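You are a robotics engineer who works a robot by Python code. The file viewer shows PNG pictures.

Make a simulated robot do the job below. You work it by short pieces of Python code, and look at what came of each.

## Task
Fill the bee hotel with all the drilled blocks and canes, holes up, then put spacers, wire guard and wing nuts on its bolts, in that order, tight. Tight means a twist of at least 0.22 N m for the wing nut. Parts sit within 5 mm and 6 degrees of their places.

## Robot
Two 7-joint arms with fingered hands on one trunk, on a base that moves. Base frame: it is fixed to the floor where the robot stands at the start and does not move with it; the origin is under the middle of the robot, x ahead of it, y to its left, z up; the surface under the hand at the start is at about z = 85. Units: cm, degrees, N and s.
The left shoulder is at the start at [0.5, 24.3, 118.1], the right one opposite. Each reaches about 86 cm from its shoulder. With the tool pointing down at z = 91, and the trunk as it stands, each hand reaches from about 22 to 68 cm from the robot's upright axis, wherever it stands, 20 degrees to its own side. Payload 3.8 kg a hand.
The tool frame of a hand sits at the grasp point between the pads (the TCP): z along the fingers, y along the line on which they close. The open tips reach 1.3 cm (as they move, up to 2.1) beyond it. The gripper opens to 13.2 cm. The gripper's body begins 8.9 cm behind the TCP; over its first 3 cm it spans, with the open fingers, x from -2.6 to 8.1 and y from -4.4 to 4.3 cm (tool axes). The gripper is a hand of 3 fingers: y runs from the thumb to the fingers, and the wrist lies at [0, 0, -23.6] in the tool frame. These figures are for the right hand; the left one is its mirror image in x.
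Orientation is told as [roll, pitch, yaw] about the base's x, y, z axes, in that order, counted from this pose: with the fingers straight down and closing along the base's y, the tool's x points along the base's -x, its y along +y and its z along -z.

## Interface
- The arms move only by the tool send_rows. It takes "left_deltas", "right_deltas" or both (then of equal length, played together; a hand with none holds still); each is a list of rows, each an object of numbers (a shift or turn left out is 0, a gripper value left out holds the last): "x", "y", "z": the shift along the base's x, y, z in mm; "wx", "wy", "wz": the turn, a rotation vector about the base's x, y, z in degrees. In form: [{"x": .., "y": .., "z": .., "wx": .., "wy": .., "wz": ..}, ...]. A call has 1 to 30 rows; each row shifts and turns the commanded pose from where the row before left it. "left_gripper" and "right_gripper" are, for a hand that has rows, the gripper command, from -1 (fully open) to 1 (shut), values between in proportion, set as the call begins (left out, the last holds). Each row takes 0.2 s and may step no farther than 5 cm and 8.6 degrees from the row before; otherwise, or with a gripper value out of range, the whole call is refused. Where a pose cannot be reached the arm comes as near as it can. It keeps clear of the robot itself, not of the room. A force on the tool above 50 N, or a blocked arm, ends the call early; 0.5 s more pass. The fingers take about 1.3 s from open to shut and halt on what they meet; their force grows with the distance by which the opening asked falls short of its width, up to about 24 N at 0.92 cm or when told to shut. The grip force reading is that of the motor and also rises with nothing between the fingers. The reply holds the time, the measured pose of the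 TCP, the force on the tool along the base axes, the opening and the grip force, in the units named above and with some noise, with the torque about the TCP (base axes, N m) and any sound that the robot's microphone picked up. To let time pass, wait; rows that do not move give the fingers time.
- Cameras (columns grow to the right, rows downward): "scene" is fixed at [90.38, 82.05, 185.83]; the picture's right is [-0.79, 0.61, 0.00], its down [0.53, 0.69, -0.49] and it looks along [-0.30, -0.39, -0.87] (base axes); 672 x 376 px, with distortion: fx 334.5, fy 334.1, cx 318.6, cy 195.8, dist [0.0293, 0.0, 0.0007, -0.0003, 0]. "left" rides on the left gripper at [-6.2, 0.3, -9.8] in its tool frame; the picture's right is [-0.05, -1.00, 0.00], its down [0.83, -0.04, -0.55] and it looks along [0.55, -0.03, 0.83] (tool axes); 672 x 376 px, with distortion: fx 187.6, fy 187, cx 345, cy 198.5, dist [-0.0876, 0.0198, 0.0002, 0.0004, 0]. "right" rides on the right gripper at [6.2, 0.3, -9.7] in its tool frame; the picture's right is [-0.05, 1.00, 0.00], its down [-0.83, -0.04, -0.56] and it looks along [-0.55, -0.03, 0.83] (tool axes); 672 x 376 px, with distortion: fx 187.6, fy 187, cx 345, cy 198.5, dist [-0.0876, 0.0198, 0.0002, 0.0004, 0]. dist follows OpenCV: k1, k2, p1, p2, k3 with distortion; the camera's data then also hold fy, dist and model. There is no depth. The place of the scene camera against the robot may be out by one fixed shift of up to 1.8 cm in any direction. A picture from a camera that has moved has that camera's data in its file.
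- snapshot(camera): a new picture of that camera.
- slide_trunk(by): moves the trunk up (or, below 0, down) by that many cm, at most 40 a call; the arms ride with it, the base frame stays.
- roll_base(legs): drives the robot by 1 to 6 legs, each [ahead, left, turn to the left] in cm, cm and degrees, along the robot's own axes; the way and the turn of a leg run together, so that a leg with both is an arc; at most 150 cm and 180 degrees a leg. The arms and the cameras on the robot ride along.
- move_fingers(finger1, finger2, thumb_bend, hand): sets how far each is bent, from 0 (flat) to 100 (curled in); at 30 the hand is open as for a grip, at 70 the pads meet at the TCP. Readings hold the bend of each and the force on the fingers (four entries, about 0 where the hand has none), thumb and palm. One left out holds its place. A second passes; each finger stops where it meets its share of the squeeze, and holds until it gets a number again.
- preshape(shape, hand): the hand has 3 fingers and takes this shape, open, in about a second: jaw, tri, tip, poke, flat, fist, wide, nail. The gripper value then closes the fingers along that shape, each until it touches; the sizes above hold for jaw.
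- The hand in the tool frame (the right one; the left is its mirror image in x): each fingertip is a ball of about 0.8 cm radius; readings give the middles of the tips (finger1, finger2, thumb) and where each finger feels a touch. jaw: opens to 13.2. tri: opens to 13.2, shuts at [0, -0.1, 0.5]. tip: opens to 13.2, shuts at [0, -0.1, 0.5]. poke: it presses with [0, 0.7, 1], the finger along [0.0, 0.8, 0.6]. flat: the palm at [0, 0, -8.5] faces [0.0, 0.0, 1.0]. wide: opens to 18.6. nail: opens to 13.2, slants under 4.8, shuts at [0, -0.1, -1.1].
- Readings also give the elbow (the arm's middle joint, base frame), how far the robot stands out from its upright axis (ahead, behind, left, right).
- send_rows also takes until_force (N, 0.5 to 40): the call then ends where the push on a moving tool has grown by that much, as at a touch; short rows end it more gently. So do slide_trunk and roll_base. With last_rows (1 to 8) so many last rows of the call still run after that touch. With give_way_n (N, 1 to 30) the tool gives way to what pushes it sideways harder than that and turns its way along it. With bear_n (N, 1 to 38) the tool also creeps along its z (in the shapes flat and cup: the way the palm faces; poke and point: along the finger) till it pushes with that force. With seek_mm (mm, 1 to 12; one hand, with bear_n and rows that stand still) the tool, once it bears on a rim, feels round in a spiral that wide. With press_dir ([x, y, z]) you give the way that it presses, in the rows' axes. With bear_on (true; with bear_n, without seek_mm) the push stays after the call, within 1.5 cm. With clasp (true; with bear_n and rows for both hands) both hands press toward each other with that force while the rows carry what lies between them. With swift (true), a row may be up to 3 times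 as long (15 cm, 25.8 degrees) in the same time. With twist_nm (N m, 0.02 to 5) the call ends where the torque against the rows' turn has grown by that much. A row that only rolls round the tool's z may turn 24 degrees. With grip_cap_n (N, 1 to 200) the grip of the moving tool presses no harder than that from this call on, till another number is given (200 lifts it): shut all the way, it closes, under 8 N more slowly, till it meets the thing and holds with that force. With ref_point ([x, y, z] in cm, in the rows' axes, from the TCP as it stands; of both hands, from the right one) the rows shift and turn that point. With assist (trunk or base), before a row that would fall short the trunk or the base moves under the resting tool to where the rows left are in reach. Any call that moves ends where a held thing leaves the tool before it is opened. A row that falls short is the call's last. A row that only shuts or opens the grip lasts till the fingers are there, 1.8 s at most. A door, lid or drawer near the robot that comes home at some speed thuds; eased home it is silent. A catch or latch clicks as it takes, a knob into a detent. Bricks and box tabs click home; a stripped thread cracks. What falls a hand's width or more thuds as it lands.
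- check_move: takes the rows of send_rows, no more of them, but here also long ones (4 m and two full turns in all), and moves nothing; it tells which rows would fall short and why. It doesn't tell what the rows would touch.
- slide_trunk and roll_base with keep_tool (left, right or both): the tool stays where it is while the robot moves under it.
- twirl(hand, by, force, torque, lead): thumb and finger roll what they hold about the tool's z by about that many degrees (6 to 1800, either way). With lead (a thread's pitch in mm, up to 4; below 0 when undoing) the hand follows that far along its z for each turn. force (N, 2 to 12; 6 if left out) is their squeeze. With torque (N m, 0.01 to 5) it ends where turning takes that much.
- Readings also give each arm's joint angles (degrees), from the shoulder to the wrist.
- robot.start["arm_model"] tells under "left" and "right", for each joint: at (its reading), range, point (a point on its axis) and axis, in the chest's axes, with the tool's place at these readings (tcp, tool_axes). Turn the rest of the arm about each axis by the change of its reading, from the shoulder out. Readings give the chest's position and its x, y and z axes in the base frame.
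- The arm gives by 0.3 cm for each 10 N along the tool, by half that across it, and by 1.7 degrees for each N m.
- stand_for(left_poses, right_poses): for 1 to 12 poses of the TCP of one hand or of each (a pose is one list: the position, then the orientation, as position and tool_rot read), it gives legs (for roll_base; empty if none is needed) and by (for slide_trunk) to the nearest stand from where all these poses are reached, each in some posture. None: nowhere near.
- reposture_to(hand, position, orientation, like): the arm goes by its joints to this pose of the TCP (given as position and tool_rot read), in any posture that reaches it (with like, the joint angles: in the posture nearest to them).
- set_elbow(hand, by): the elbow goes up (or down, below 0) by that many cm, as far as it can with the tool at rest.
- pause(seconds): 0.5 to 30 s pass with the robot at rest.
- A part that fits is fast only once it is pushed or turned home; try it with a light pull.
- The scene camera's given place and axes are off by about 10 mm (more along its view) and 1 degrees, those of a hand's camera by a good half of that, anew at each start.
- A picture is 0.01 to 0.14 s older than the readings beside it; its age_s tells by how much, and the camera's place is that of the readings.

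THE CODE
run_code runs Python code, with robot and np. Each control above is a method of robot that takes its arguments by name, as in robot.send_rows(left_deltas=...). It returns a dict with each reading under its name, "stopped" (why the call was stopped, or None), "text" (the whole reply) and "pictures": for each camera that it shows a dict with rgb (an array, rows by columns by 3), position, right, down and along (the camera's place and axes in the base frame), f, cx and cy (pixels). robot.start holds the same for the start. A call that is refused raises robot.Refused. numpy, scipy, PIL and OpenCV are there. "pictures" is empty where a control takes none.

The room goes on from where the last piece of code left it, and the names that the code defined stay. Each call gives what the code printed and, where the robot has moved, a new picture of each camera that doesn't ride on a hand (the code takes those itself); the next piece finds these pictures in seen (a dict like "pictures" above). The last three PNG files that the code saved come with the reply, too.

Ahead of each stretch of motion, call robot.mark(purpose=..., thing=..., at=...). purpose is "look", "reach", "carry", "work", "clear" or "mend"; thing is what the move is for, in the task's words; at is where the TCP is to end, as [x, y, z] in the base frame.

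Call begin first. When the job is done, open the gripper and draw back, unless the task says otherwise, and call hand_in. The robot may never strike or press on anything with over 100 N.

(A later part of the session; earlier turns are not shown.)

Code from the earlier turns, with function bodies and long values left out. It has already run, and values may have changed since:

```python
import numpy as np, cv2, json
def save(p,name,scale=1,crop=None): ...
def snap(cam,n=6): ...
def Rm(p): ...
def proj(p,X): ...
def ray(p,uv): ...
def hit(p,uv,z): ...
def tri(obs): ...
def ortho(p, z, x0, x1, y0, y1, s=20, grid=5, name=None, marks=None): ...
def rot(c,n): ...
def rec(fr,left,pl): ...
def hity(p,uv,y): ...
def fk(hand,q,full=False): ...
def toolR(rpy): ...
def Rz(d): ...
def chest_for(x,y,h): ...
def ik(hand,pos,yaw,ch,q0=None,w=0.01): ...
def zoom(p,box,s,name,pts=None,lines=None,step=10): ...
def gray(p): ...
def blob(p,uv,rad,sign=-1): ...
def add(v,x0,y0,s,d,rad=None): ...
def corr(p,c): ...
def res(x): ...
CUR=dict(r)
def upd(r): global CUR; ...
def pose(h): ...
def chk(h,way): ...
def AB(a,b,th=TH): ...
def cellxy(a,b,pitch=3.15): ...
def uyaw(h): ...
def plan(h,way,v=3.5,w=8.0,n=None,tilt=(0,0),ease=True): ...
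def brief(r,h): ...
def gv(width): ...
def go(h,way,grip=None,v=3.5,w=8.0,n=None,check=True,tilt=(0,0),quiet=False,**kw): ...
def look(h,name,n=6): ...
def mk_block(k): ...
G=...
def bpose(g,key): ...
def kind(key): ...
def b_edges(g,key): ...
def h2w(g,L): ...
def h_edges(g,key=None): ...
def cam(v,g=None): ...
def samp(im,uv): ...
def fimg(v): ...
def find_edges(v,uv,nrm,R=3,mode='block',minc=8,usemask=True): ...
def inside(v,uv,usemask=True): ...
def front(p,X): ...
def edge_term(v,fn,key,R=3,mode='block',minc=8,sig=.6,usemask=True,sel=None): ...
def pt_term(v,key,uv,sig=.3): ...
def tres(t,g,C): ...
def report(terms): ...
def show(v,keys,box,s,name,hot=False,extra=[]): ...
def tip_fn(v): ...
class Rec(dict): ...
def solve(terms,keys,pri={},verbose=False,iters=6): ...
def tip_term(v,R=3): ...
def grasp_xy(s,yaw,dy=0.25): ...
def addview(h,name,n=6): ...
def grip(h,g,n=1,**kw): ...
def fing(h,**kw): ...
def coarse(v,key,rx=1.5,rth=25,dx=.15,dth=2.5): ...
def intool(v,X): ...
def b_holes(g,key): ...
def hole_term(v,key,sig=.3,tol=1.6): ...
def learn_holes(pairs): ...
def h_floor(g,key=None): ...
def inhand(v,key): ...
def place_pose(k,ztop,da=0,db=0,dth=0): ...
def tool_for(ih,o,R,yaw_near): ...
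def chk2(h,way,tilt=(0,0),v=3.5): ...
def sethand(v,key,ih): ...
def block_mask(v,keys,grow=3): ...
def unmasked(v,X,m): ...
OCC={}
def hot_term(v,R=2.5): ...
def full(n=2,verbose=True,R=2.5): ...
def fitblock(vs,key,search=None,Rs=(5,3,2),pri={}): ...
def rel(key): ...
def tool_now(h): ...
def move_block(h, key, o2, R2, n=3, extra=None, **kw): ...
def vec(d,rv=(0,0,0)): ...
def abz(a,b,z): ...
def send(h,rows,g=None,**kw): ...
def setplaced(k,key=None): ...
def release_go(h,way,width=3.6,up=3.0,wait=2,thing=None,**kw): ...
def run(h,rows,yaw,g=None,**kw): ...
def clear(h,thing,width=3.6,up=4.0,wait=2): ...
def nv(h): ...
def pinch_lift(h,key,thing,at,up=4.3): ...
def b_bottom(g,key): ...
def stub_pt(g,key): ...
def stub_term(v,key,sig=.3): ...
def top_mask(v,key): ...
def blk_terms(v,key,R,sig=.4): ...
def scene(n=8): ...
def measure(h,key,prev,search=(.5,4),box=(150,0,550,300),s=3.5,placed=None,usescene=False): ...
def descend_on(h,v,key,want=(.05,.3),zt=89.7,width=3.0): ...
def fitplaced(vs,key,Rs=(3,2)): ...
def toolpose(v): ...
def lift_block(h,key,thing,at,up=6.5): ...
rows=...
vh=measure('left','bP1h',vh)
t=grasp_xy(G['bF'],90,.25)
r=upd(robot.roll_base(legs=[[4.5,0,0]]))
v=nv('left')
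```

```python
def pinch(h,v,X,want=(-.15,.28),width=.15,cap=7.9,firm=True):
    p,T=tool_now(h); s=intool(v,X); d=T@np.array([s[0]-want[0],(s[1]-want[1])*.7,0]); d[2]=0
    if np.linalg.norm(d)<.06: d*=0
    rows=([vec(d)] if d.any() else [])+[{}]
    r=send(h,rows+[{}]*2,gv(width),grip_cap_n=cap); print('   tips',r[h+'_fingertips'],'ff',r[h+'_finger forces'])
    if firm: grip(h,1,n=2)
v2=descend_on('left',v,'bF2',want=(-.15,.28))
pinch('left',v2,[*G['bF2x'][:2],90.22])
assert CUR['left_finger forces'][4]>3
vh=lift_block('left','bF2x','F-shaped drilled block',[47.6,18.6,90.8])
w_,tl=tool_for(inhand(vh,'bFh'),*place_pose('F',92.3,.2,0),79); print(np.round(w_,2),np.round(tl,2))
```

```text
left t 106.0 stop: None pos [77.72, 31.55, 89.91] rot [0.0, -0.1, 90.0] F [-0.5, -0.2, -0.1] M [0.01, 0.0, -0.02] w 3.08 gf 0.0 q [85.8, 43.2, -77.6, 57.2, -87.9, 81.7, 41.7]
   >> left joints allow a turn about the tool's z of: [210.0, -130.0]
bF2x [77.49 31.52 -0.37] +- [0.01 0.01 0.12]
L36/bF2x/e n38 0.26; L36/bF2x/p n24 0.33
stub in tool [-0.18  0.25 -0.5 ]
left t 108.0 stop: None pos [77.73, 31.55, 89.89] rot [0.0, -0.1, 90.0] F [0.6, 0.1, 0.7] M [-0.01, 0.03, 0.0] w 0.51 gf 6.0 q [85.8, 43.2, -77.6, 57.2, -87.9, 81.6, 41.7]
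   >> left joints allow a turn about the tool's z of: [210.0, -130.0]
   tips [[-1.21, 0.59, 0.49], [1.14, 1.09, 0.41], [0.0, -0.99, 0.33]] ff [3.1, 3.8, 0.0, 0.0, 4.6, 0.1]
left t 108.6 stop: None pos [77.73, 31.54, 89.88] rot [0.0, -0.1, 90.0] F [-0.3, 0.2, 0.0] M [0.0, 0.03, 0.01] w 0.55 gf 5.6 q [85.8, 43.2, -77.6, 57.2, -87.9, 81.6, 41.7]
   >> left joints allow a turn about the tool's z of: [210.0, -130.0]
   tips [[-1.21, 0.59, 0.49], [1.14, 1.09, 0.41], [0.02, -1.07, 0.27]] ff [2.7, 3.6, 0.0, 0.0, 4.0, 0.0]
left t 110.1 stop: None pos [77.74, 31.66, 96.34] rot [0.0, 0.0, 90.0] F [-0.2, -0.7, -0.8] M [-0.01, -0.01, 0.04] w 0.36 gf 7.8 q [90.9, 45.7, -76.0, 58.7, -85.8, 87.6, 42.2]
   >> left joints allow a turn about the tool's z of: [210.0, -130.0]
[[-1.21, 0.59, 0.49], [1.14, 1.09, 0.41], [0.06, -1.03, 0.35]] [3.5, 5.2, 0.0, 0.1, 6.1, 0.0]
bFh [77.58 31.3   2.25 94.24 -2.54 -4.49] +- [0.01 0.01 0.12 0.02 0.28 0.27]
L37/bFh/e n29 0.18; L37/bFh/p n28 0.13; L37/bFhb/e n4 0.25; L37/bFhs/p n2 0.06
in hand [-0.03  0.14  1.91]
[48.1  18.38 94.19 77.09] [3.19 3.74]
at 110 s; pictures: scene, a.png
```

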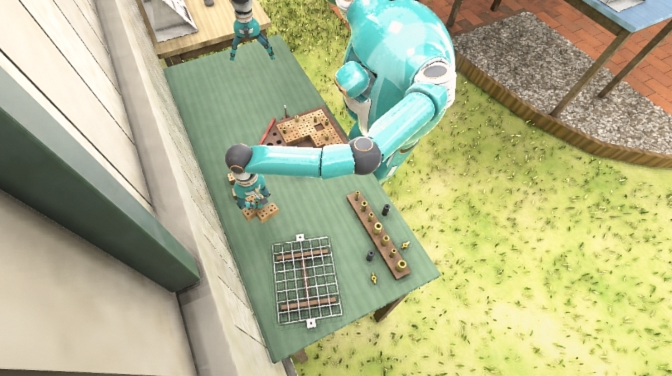

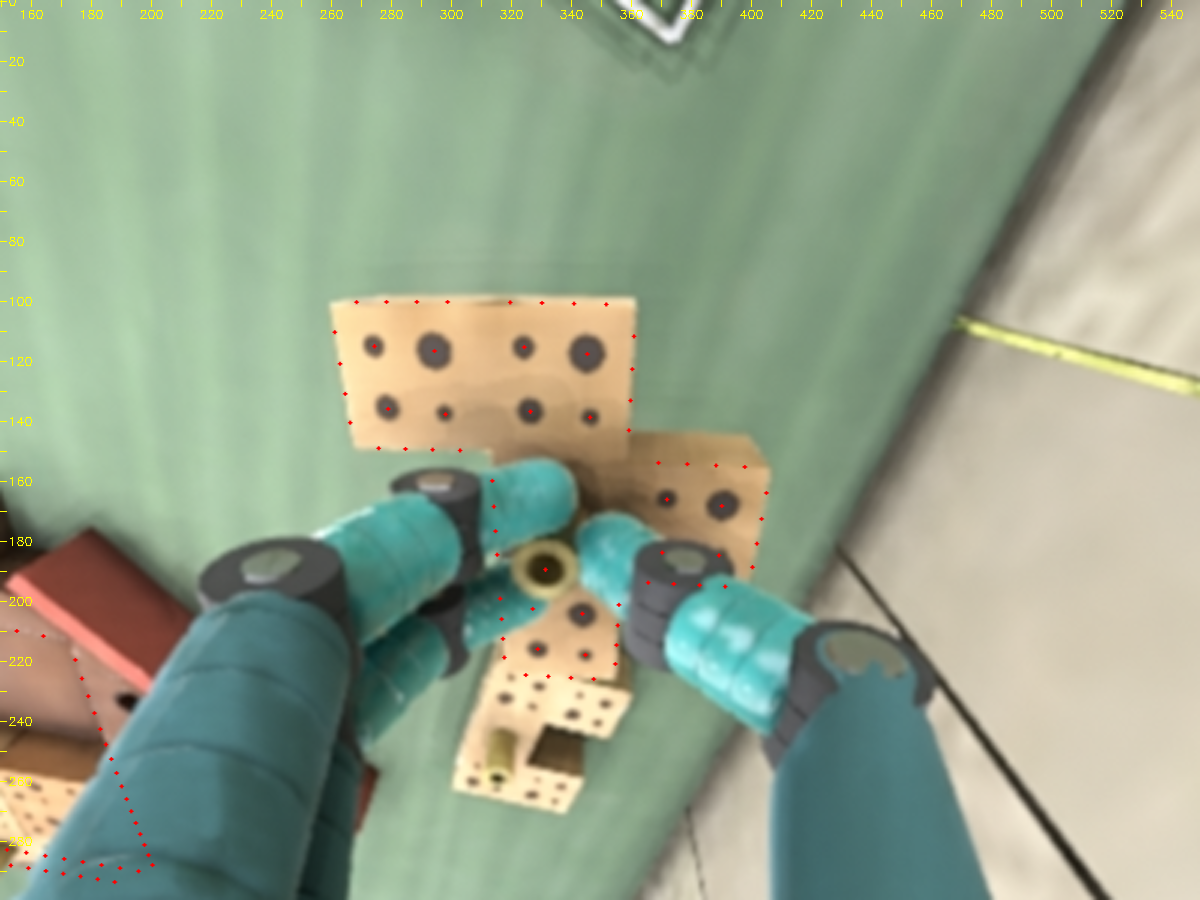

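```python
go('left',[[64,21,99.5,82],[w_[0]+2.5,w_[1]-.3,97.8,w_[3]],w_],tilt=tl)
print(CUR['left_fingertips'],CUR['left_finger forces'])
vh=measure('left','bFh',vh,search=(.6,6))
```

```text
left t 112.7 stop: None pos [47.98, 18.27, 94.1] rot [4.3, -2.4, 76.9] F [-0.8, -0.4, -0.7] M [-0.01, 0.01, 0.02] w 0.36 gf 8.2 q [92.9, 40.3, -78.2, 115.4, -85.8, 86.1, 91.2]
   >> left joints allow a turn about the tool's z of: [260.0, -80.0]
[[-1.21, 0.59, 0.49], [1.14, 1.09, 0.41], [0.06, -1.03, 0.35]] [3.3, 5.2, 0.0, 0.0, 6.0, 0.0]
bFh [ 47.84  18.14 -11.09  92.22  -0.58  -0.41] +- [0.01 0.01 0.12 0.02 0.28 0.29]
L38/bFh/e n30 0.39; L38/bFh/p n28 0.13; L38/bFhb/e n4 0.14; L38/bFhs/p n2 0.10
vL38 [ 0.02  0.08  0.01 -0.14 -0.03  0.02] +- [0.07 0.08 0.06 0.03 0.03 0.02]
L38/hot/e n51 0.29; L38/bWp/p n18 0.14; L38/bP2p/p n22 0.27; L38/bTp/p n26 0.20; L38/bP1p/p n16 0.37
bFh [ 47.69  18.17 -11.13  92.2   -0.58  -0.31] +- [0.01 0.01 0.12 0.02 0.28 0.29]
L38/bFh/e n30 0.38; L38/bFh/p n28 0.16; L38/bFhb/e n4 0.15; L38/bFhs/p n2 0.12
bFh off a,b: [ 0.11 -0.4 ] ztop 92.20 tilt/yaw [-0.5 -0.4 -0.3]
at 113 s; pictures: scene, a.png
```

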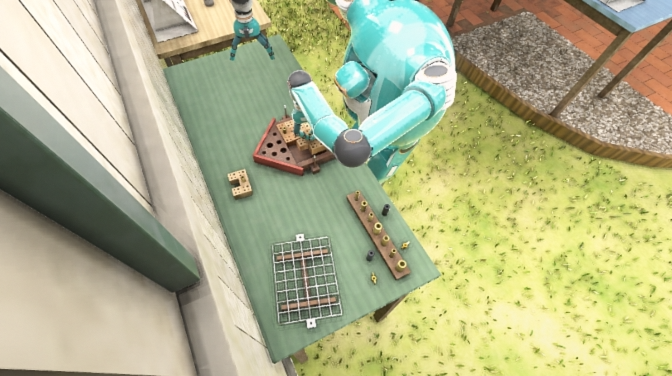

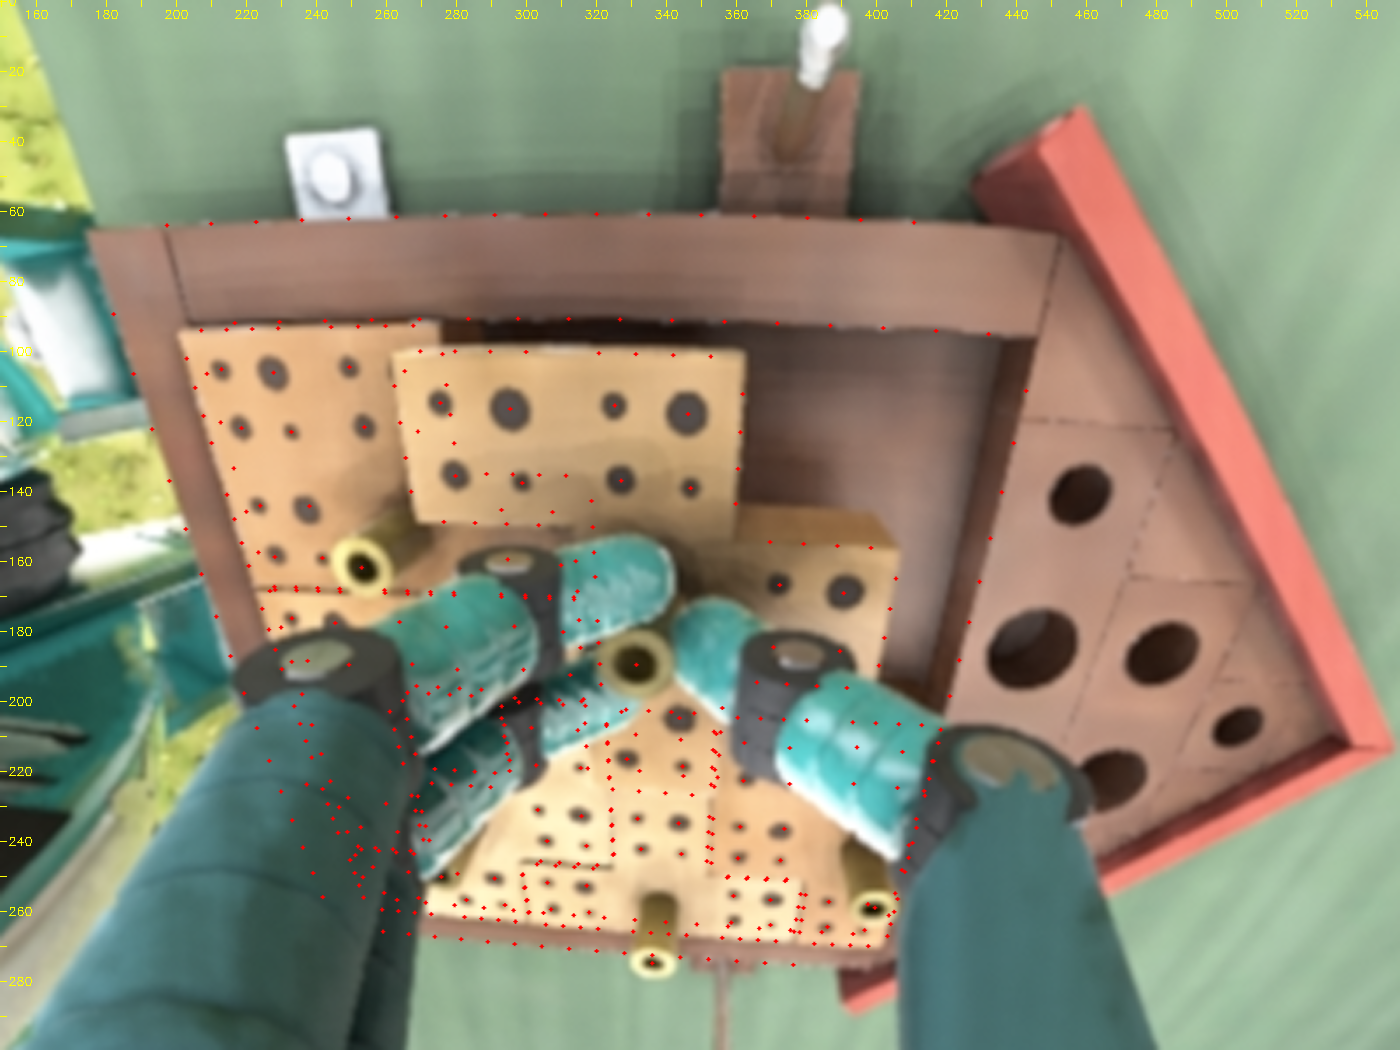

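```python
move_block('left','bFh',*place_pose('F',91.95,0.18,0.04),n=3)
vh=measure('left','bFh',vh,search=(.5,4))
```

```text
left t 113.6 stop: None pos [48.22, 18.76, 93.92] rot [4.8, -2.5, 77.5] F [-0.1, 0.0, -0.3] M [-0.02, -0.01, -0.01] w 0.36 gf 8.1 q [92.4, 40.9, -78.3, 115.2, -85.6, 86.2, 90.8]
   >> left joints allow a turn about the tool's z of: [260.0, -80.0]
bFh [ 47.97  18.59 -10.21  91.98  -0.86   0.19] +- [0.01 0.01 0.12 0.02 0.27 0.29]
L39/bFh/e n31 0.32; L39/bFh/p n28 0.07; L39/bFhb/e n4 0.06; L39/bFhs/p n2 0.05
vL39 [-0.    0.08 -0.02 -0.06 -0.04  0.03] +- [0.07 0.08 0.06 0.03 0.03 0.02]
L39/hot/e n44 0.21; L39/bWp/p n16 0.17; L39/bP2p/p n24 0.26; L39/bTp/p n30 0.19; L39/bP1p/p n20 0.49
bFh [ 47.89  18.62 -10.27  91.94  -0.85   0.25] +- [0.01 0.01 0.12 0.02 0.27 0.29]
L39/bFh/e n31 0.32; L39/bFh/p n28 0.07; L39/bFhb/e n4 0.06; L39/bFhs/p n2 0.05
bFh off a,b: [0.23 0.09] ztop 91.94 tilt/yaw [-0.9  0.1  0.5]
at 114 s; pictures: scene, a.png
```

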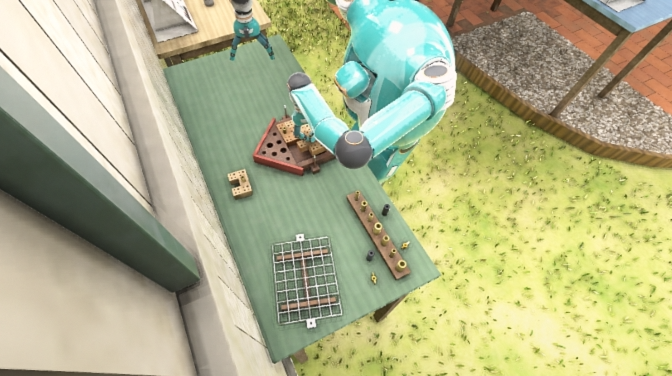

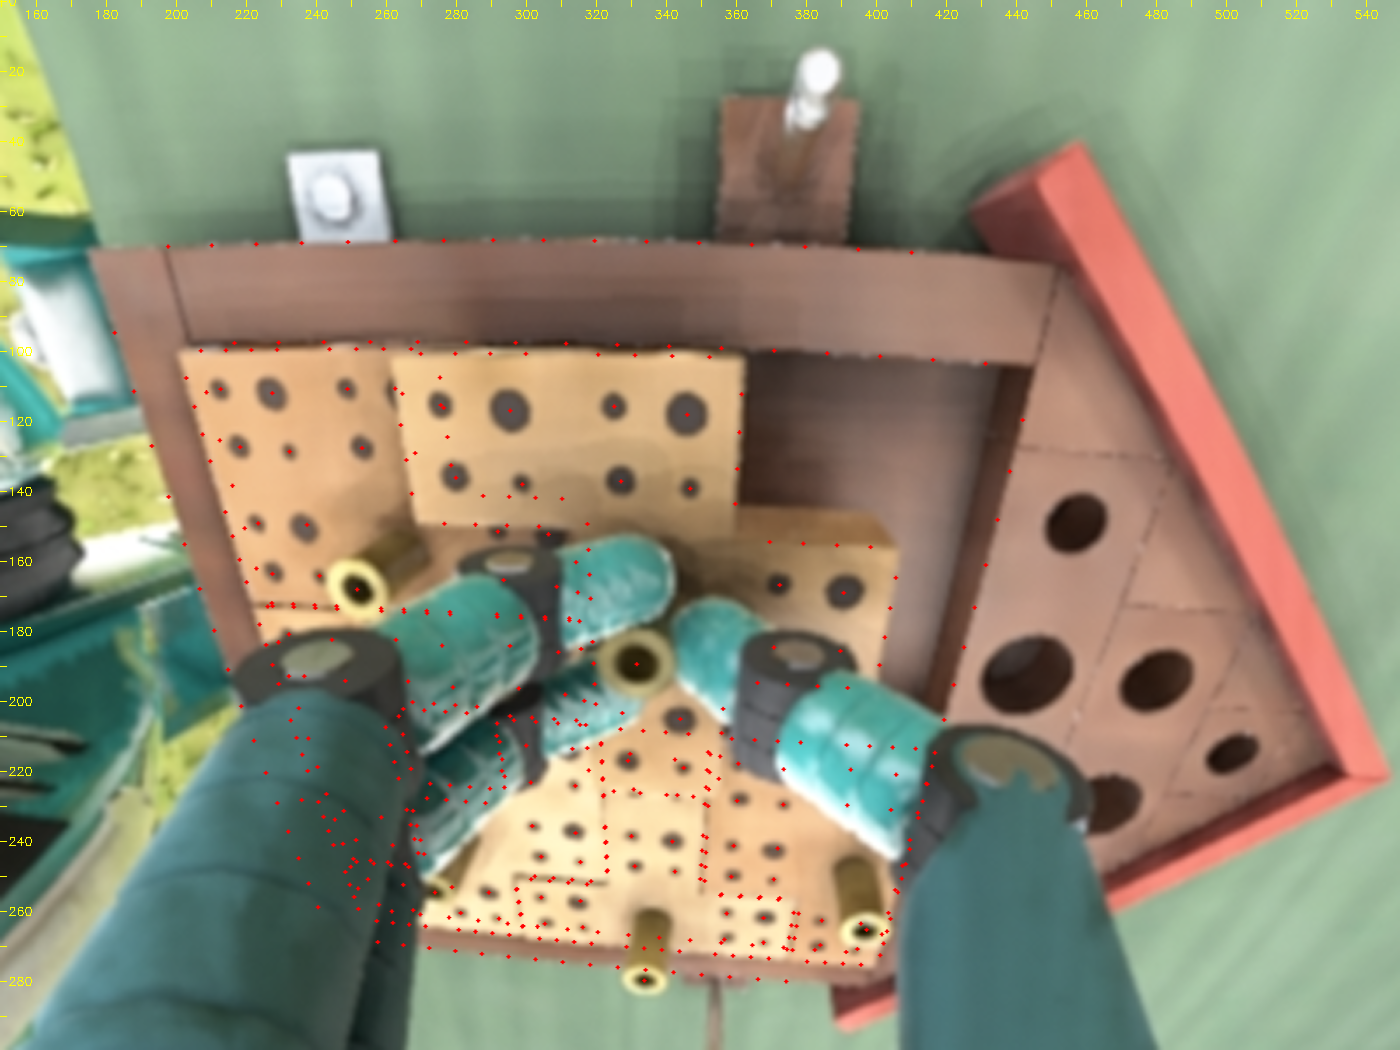

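```python
rv=Rz(G['hot'][2])@np.array([.7,0,-.4])
rows=[vec(abz(0,-.02,-.1),rv),vec(abz(0,0,-.25)),vec(abz(0,-.09,-.15)),vec(abz(0,0,-.3)),vec(abz(0,0,-.4)),vec(abz(0,0,-.45)),vec(abz(-.06,0,-.45))]+[vec(abz(-.1,0,-.35))]*3
send('left',rows,until_force=2.5)
vh=measure('left','bFh',vh)
```

```text
left t 116.5 stop: stopped in row 10 (left hand): the force on the tool changed by as much as was asked; the commanded pose now lies on the row's line, as far along as the tool got pos [47.91, 18.61, 90.97] rot [5.0, -3.4, 77.2] F [0.8, 0.3, 0.8] M [-0.01, -0.04, -0.01] w 0.44 gf 7.8 q [90.2, 38.8, -80.9, 114.4, -89.1, 85.0, 91.3]
   >> left joints allow a turn about the tool's z of: [260.0, -80.0]
   >> stopped in row 10 (left hand): the force on the tool changed by as much as was asked; the commanded pose now lies on the row's line, as far along as the tool got
bFh [ 47.76  18.52 -10.98  89.06   0.48   0.21] +- [0.01 0.01 0.11 0.02 0.25 0.3 ]
L40/bFh/e n36 0.28; L40/bFh/p n28 0.14; L40/bFhb/e n4 0.33; L40/bFhs/p n2 0.23
vL40 [-0.02  0.15  0.06 -0.18 -0.05  0.07] +- [0.07 0.08 0.05 0.03 0.02 0.01]
L40/hot/e n45 0.29; L40/bWp/p n22 0.24; L40/bP2p/p n24 0.22; L40/bTp/p n34 0.18; L40/bP1p/p n20 0.43
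bFh [ 47.55  18.57 -11.01  89.     0.51   0.36] +- [0.01 0.01 0.11 0.02 0.25 0.3 ]
L40/bFh/e n36 0.27; L40/bFh/p n28 0.15; L40/bFhb/e n4 0.44; L40/bFhs/p n2 0.23
bFh off a,b: [-0.1  -0.03] ztop 89.00 tilt/yaw [ 0.4  0.4 -0.2]
at 116 s; pictures: scene, a.png
```

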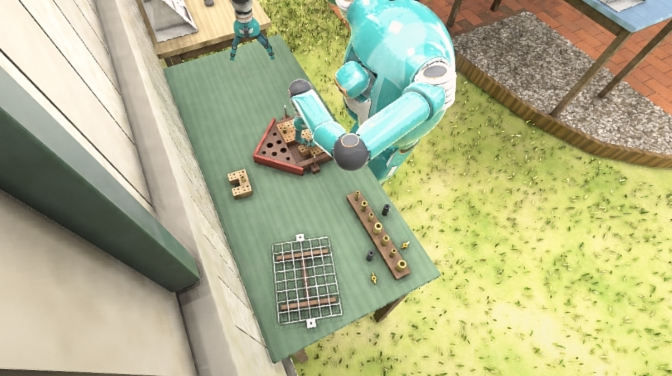

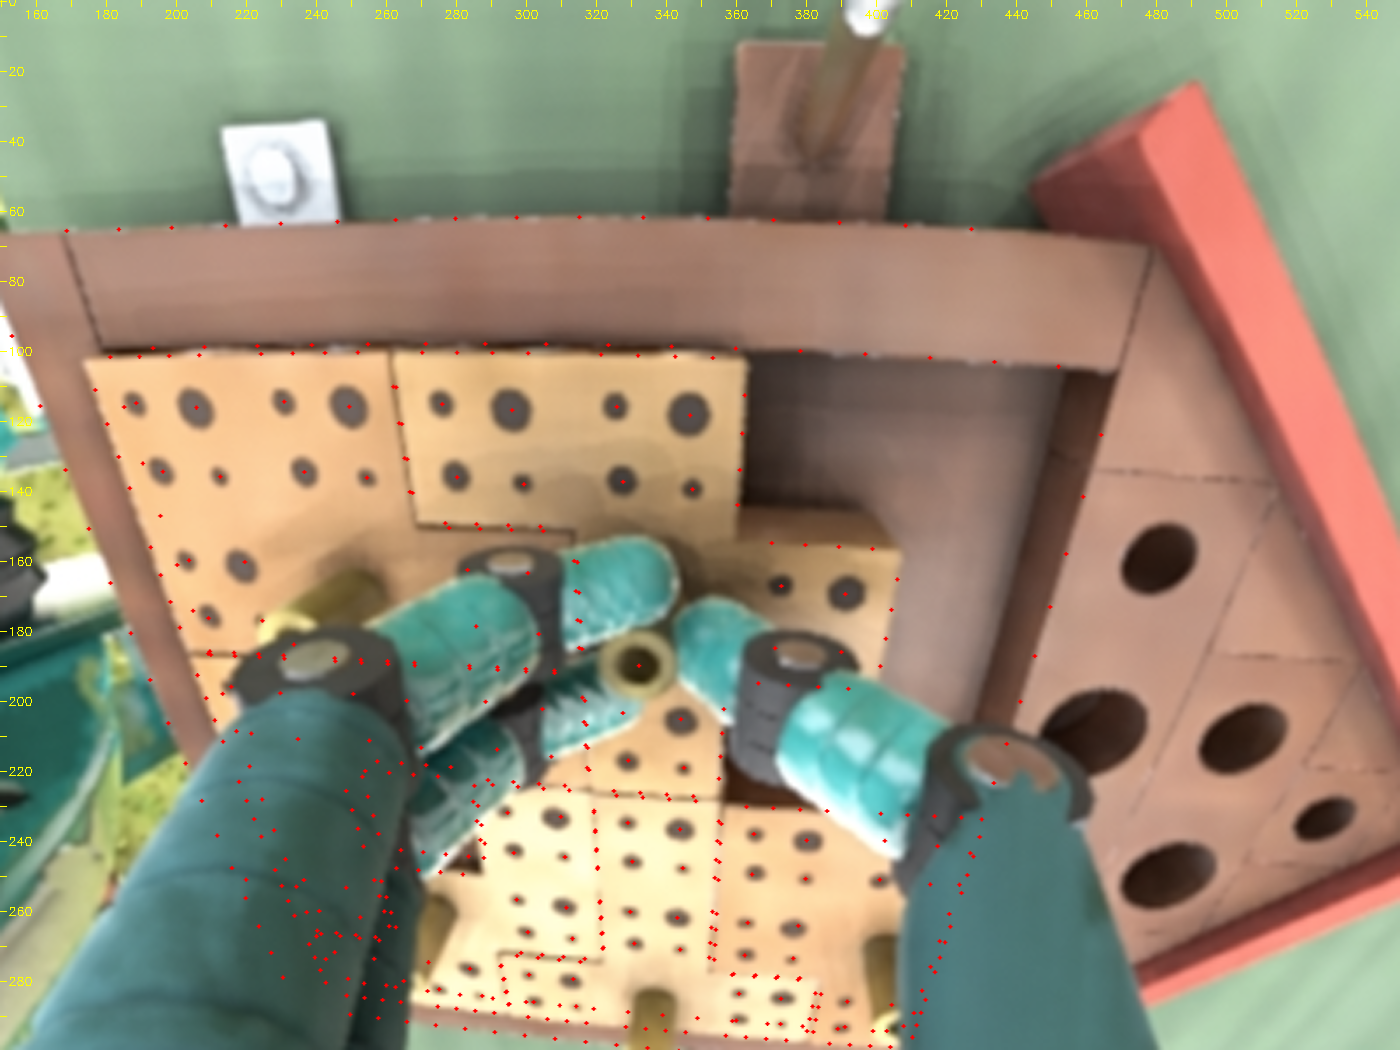

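```python
setplaced('F'); PLACED=['bVp','bWp','bP2p','bTp','bP1p','bFp']
clear('left','F-shaped drilled block',up=4.5)
t=grasp_xy(G['bU'],65,.25)
robot.mark(purpose='reach',thing='U-shaped drilled block',at=[t[0],t[1],89.7])
go('left',[[60,17.5,97,72],[t[0]-1,t[1],95.2,66],[t[0],t[1],93.5,65]])
v=nv('left'); addview('left',v); G['bU2']=G['bU'].copy(); fitblock(v,'bU2',(1,6)); print(G['bU'],intool(v,[*G['bU2'][:2],90.22])); show(v,['bU2'],(50,0,672,376),2.4,'a.png',True);
```

```text
left t 118.9 stop: None pos [47.8, 18.68, 95.58] rot [4.9, -3.4, 77.2] F [-0.2, 0.4, 0.0] M [0.0, -0.01, -0.05] w 3.77 gf 0.1 q [94.0, 40.7, -77.0, 115.4, -83.5, 88.1, 91.4]
   >> left joints allow a turn about the tool's z of: [260.0, -80.0]
left t 121.3 stop: None pos [75.5, 16.44, 93.38] rot [-0.2, -0.1, 64.6] F [0.6, -0.8, -0.3] M [0.03, 0.01, -0.01] w 3.77 gf 0.1 q [94.3, 22.9, -77.0, 42.3, -87.9, 86.0, 23.1]
   >> left joints allow a turn about the tool's z of: [190.0, -150.0]
bU2 [ 75.21  16.41 -17.02] +- [0.01 0.01 0.13]
L41/bU2/e n38 0.23; L41/bU2/p n28 0.41
[ 75.12865534  16.44223862 -16.89158123] [-0.20835422  0.40598591  3.10964111]
at 121 s; pictures: scene, a.png
```

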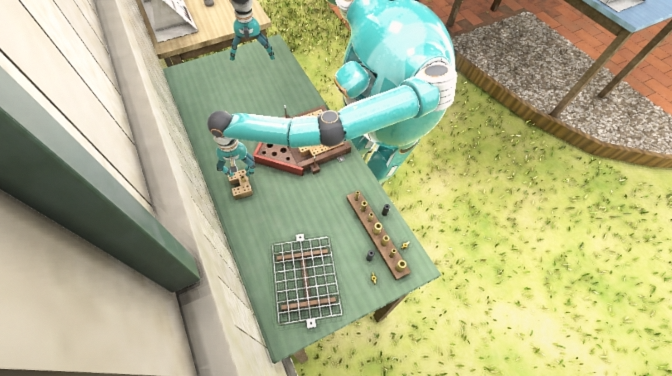

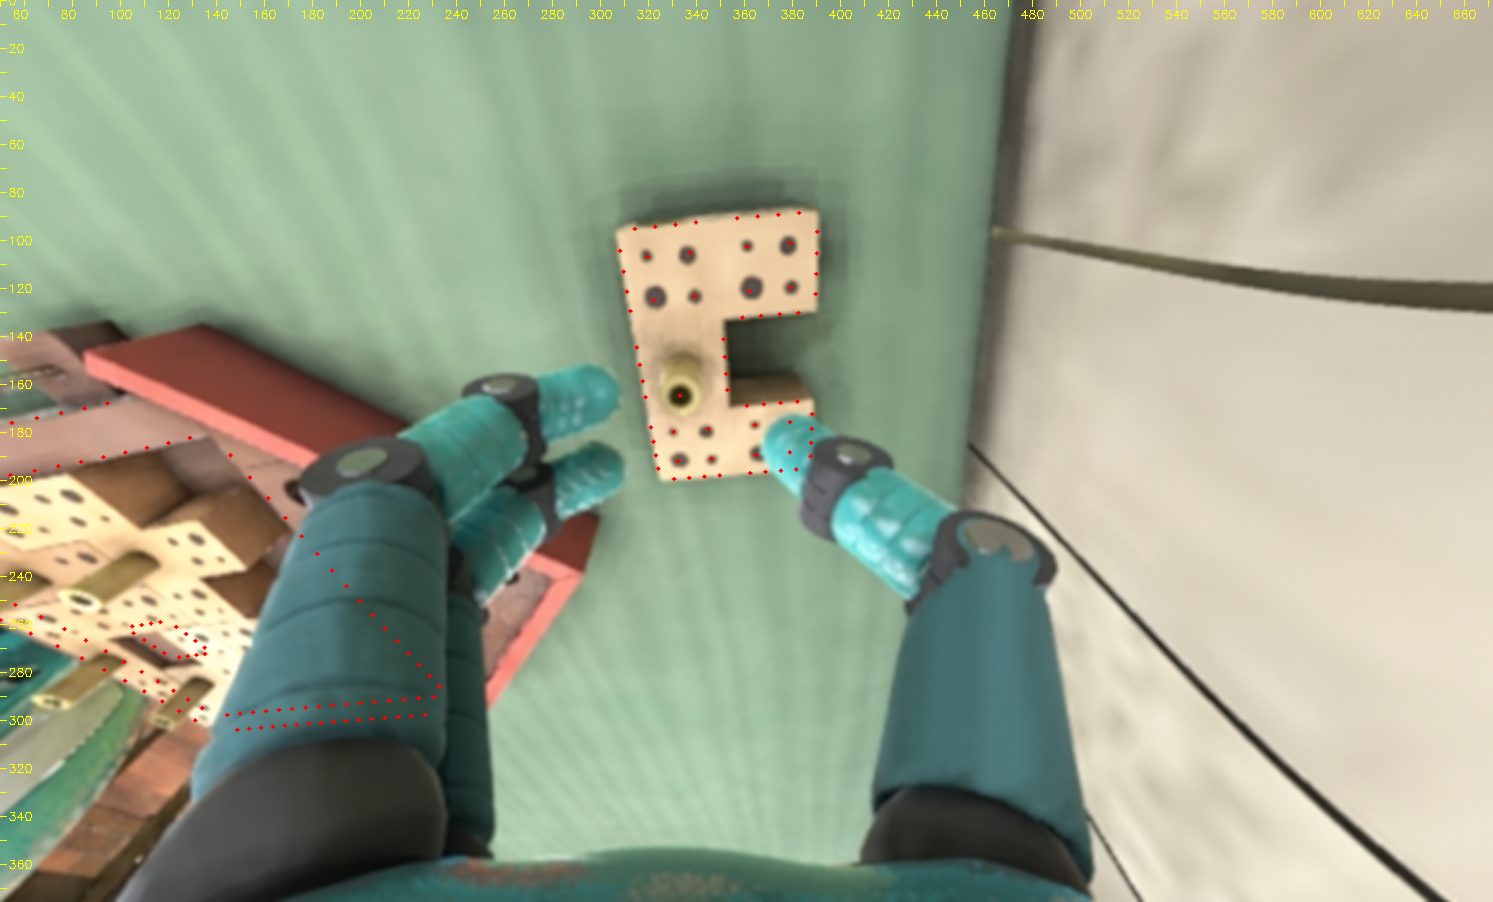

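```python
v2=descend_on('left',v,'bU2',want=(-.2,.28))
pinch('left',v2,[*G['bU2x'][:2],90.22],want=(-.2,.28))
assert CUR['left_finger forces'][4]>3
vh=lift_block('left','bU2x','U-shaped drilled block',[54,17.4,90.8])
w_,tl=tool_for(inhand(vh,'bUh'),*place_pose('U',92.4,.0,0),-109); print(np.round(w_,2),np.round(tl,2))
```

```text
left t 122.5 stop: None pos [75.42, 16.33, 89.69] rot [-0.2, -0.1, 64.6] F [0.9, 0.3, -0.1] M [0.02, -0.01, 0.06] w 2.85 gf 0.0 q [91.4, 21.7, -78.0, 41.6, -89.0, 82.8, 23.0]
   >> left joints allow a turn about the tool's z of: [190.0, -150.0]
bU2x [ 75.18  16.56 -16.78] +- [0.01 0.01 0.13]
L42/bU2x/e n36 0.14; L42/bU2x/p n24 0.43
stub in tool [-0.19  0.2  -0.61]
left t 124.5 stop: None pos [75.43, 16.32, 89.71] rot [-0.2, -0.1, 64.6] F [-0.1, -0.4, -0.3] M [-0.03, 0.0, -0.02] w 0.44 gf 7.8 q [91.4, 21.7, -78.0, 41.6, -89.0, 82.8, 23.0]
   >> left joints allow a turn about the tool's z of: [190.0, -150.0]
   tips [[-1.24, 0.87, 0.53], [1.22, 0.82, 0.54], [0.05, -1.01, 0.24]] ff [5.3, 4.6, 0.1, 0.1, 5.6, 0.1]
left t 125.1 stop: None pos [75.42, 16.31, 89.72] rot [-0.2, -0.1, 64.6] F [-0.2, -0.5, -0.9] M [-0.02, 0.0, -0.01] w 0.44 gf 7.8 q [91.4, 21.7, -78.0, 41.6, -89.0, 82.8, 23.0]
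   >> left joints allow a turn about the tool's z of: [190.0, -150.0]
   tips [[-1.24, 0.87, 0.53], [1.22, 0.82, 0.54], [0.05, -1.01, 0.24]] ff [5.3, 4.5, 0.0, 0.0, 5.6, 0.1]
left t 126.6 stop: None pos [75.41, 16.45, 96.08] rot [-0.2, -0.1, 64.6] F [-0.5, -0.3, -0.8] M [0.02, 0.01, 0.03] w 0.44 gf 7.3 q [96.5, 24.6, -76.4, 44.2, -86.9, 88.3, 24.1]
   >> left joints allow a turn about the tool's z of: [190.0, -150.0]
[[-1.24, 0.87, 0.53], [1.22, 0.82, 0.54], [0.05, -1.01, 0.24]] [5.3, 4.6, 0.1, 0.0, 5.6, 0.0]
bUh [ 75.2   16.39 -20.93  94.51  -1.34  -1.37] +- [0.01 0.01 0.14 0.02 0.26 0.33]
L43/bUh/e n22 0.27; L43/bUh/p n24 0.08; L43/bUhb/e n3 0.37; L43/bUhs/p n2 0.09
in hand [-0.19  0.2   1.76]
[  53.75   17.64   94.15 -105.06] [-0.88 -1.42]
at 127 s; pictures: scene, a.png
```

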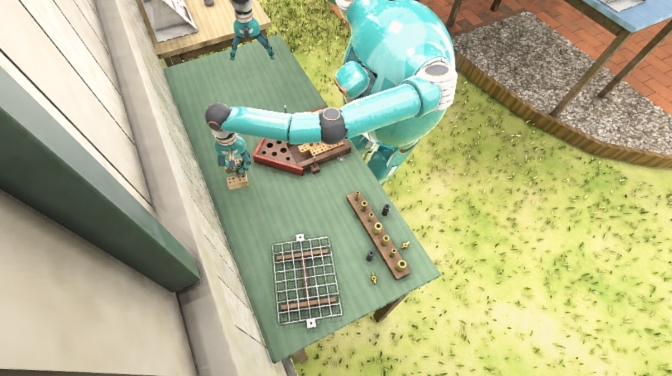

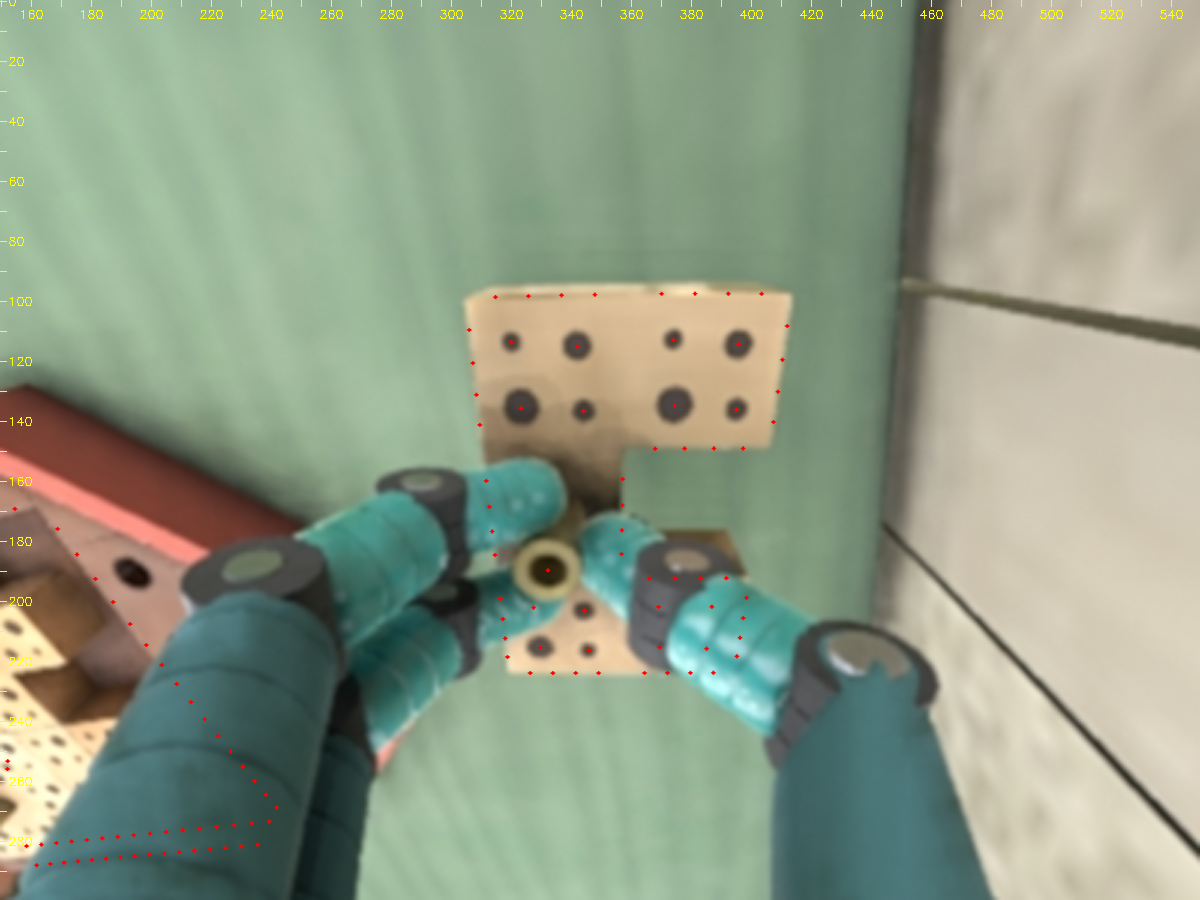

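```python
go('left',[[68,16.5,98.5,10],[57,17.3,98.2,-82],[w_[0]+.3,w_[1],96.5,w_[3]+2],w_],tilt=tl)
print(CUR['left_fingertips'],CUR['left_finger forces'])
vh=measure('left','bUh',vh,search=(.6,6))
```

```text
left t 132.2 stop: None pos [53.65, 17.58, 94.28] rot [1.4, -0.5, -105.1] F [-0.9, 0.3, -0.6] M [-0.04, -0.04, 0.0] w 0.43 gf 8.0 q [89.7, 42.0, -74.7, 110.3, -92.2, 86.0, -97.9]
   >> left joints allow a turn about the tool's z of: [70.0, -270.0]
[[-1.24, 0.87, 0.53], [1.22, 0.82, 0.54], [0.05, -1.01, 0.24]] [5.4, 4.7, 0.0, 0.0, 5.4, 0.0]
bUh [ 54.22  17.41 168.73  92.42  -0.44  -0.99] +- [0.01 0.01 0.14 0.02 0.24 0.33]
L44/bUh/e n26 0.23; L44/bUh/p n24 0.09; L44/bUhb/e n3 0.42; L44/bUhs/p n2 0.05
vL44 [ 0.06 -0.05  0.04  0.1  -0.04 -0.02] +- [0.09 0.09 0.09 0.04 0.04 0.04]
L44/hot/e n11 0.75; L44/bWp/p n2 0.20; L44/bP1p/p n2 0.46; L44/bFp/p n14 0.43
bUh [ 54.11  17.41 168.79  92.42  -0.37  -0.98] +- [0.01 0.01 0.14 0.02 0.24 0.33]
L44/bUh/e n26 0.25; L44/bUh/p n24 0.10; L44/bUhb/e n3 0.41; L44/bUhs/p n2 0.05
bUh off a,b: [0.16 0.06] ztop 92.42 tilt/yaw [-0.2 -1.  -0.4]
at 132 s; pictures: scene, a.png
```

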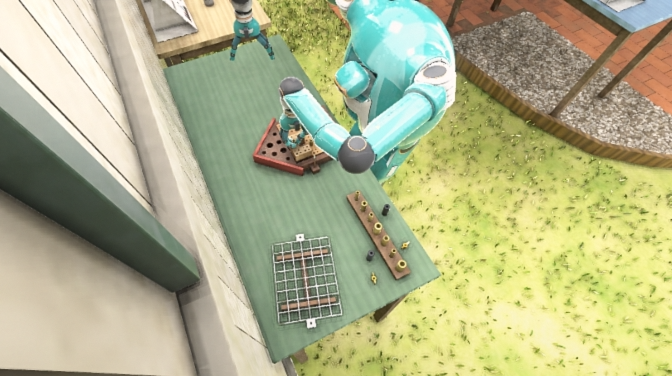

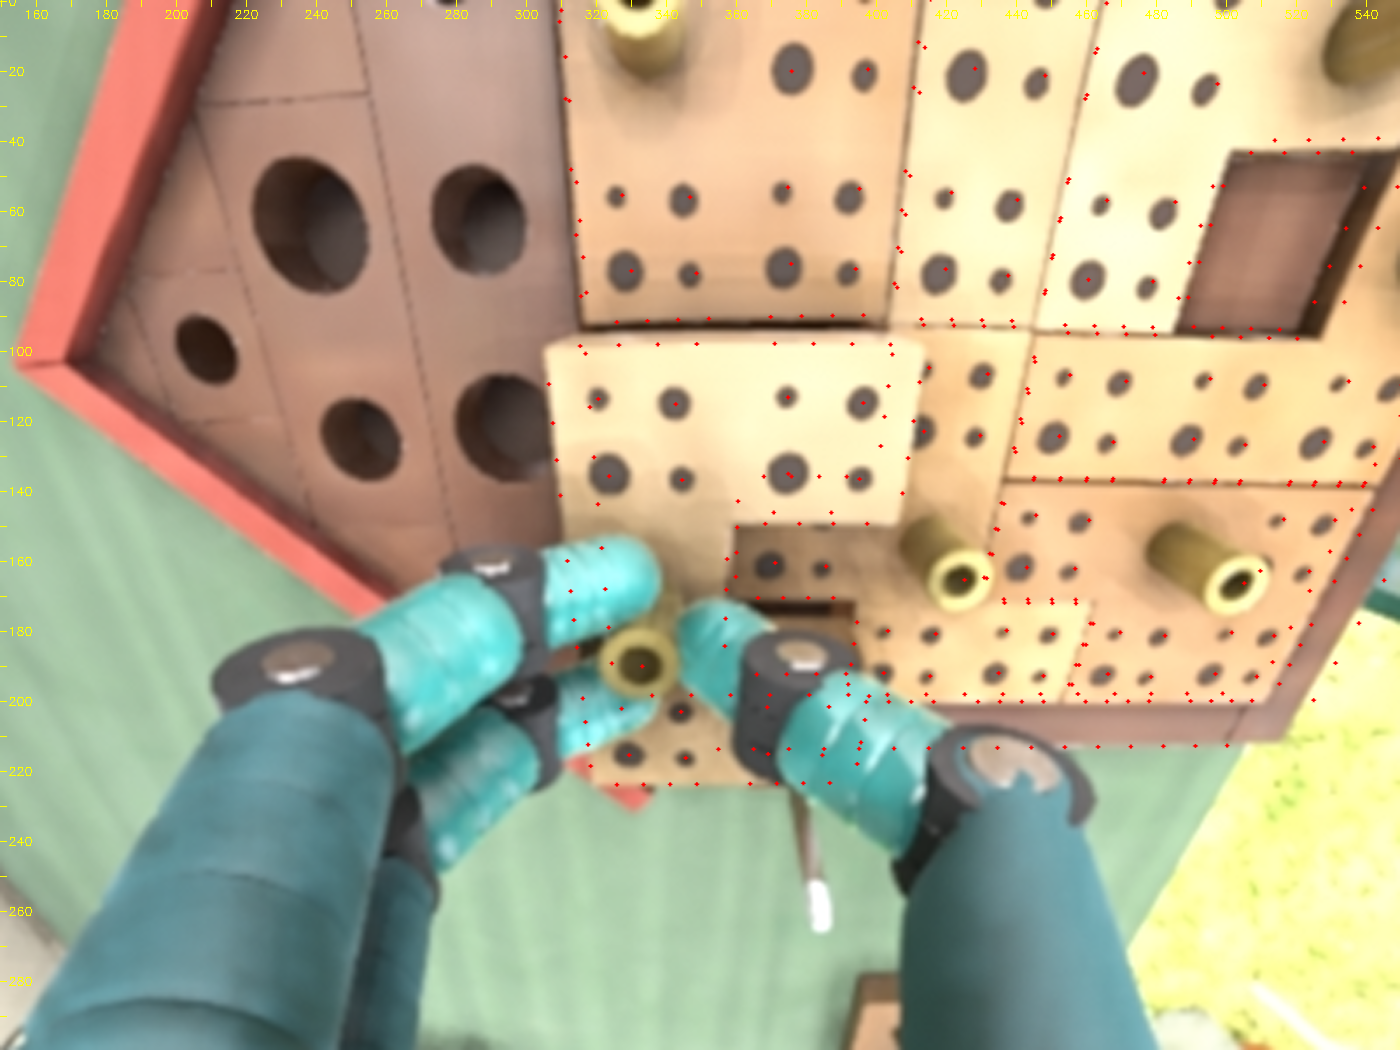

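```python
def align(name,placed,Rs=(4.5,3,2)):
    for R in Rs:
        tt=[hot_term(name,R)]
        for k in placed:
            t=hole_term(name,k,.8,R); tt.append(t)
        solve(tt,['v'+name],verbose=(R==Rs[-1]))
    report(tt)
align(vh,PLACED)
for k in ['bP1p','bFp']: fitplaced([vh],k)
fitblock(vh,'bUh'); rel('bUh'); show(vh,['bUh']+PLACED,(150,0,550,300),3.5,'a.png',True);
```

```text
vL44 [ 0.01 -0.18 -0.07  0.14 -0.06 -0.11] +- [0.08 0.07 0.07 0.02 0.03 0.02]
L44/hot/e n18 0.67; L44/bVp/p n26 0.16; L44/bWp/p n8 0.56; L44/bP2p/p n32 0.27; L44/bTp/p n12 0.18; L44/bP1p/p n18 0.49; L44/bFp/p n30 0.28
L44/bP1p/p n18 0.14
bP1p off a,b: [-0.07 -0.07] ztop 89.00 tilt/yaw [-0.   0.  -0.2]
L44/bFp/p n30 0.19
bFp off a,b: [-0.12 -0.03] ztop 89.01 tilt/yaw [ 0.   0.  -0.1]
bUh [ 54.02  17.34 168.77  92.48  -0.39  -0.81] +- [0.01 0.01 0.14 0.02 0.24 0.33]
L44/bUh/e n26 0.25; L44/bUh/p n24 0.09; L44/bUhb/e n3 0.42; L44/bUhs/p n2 0.05
bUh off a,b: [ 0.09 -0.02] ztop 92.48 tilt/yaw [-0.2 -0.9 -0.4]
at 132 s; pictures: a.png
```

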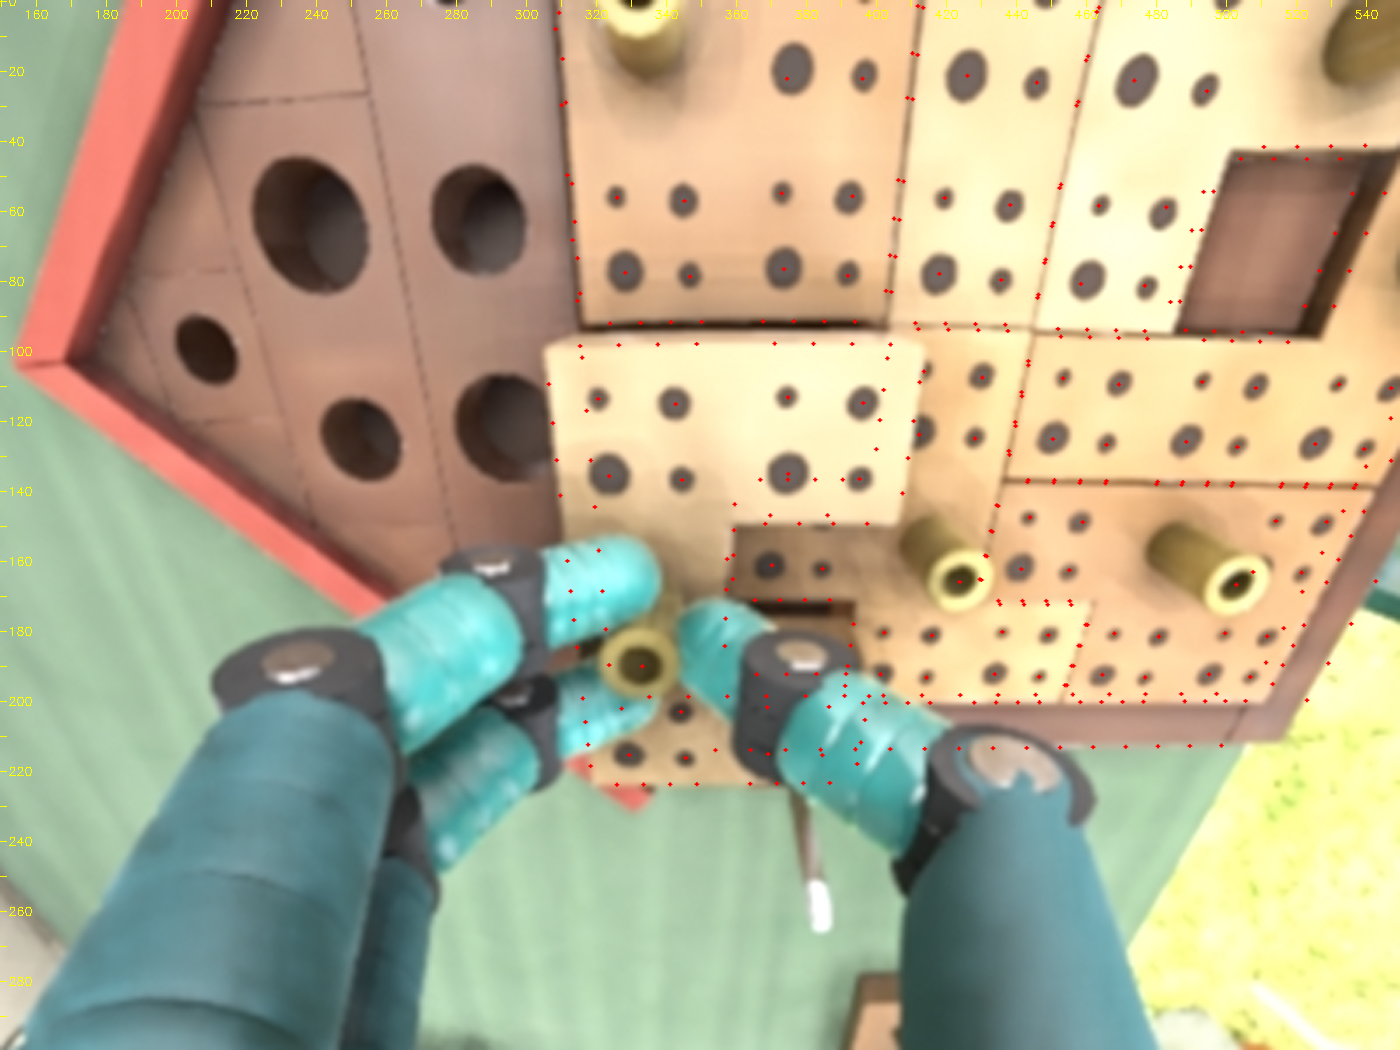

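```python
def measure(h,key,prev,search=(.5,4),box=(150,0,550,300),s=3.5,placed=None):
    placed=PLACED if placed is None else placed
    name=nv(h); ih=inhand(prev,key); addview(h,name); sethand(name,key,ih); OCC[name]=[key]+list(placed)
    fitblock(name,key,search,Rs=(4,2.5)); align(name,placed); fitblock(name,key,None,Rs=(3,2)); rel(key)
    show(name,[key]+list(placed),box,s,'a.png',True); return name
move_block('left','bUh',*place_pose('U',91.97,0.02,-0.03),n=3)
vh=measure('left','bUh',vh)
```

```text
left t 133.3 stop: None pos [53.54, 17.5, 93.82] rot [0.8, -0.4, -104.5] F [0.6, -0.5, -0.5] M [0.02, 0.01, -0.01] w 0.43 gf 8.1 q [89.3, 41.6, -75.1, 109.8, -92.4, 85.9, -97.5]
   >> left joints allow a turn about the tool's z of: [70.0, -270.0]
bUh [ 54.04  17.31 169.58  92.06   0.05  -0.13] +- [0.01 0.01 0.14 0.02 0.25 0.33]
L45/bUh/e n28 0.17; L45/bUh/p n24 0.12; L45/bUhb/e n3 2.06; L45/bUhs/p n2 0.04
vL45 [ 0.03  0.02 -0.1   0.11 -0.05  0.07] +- [0.08 0.07 0.06 0.02 0.03 0.02]
L45/hot/e n14 0.44; L45/bVp/p n26 0.27; L45/bWp/p n10 0.63; L45/bP2p/p n32 0.30; L45/bTp/p n12 0.32; L45/bP1p/p n18 0.14; L45/bFp/p n28 0.21
bUh [ 53.94  17.34 169.45  91.98   0.26  -0.06] +- [0.01 0.01 0.14 0.02 0.24 0.33]
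L45/bUh/e n27 0.21; L45/bUh/p n24 0.09; L45/bUhb/e n3 0.42; L45/bUhs/p n2 0.09
bUh off a,b: [ 0.01 -0.04] ztop 91.98 tilt/yaw [ 0.3 -0.   0.3]
at 133 s; pictures: scene, a.png
```

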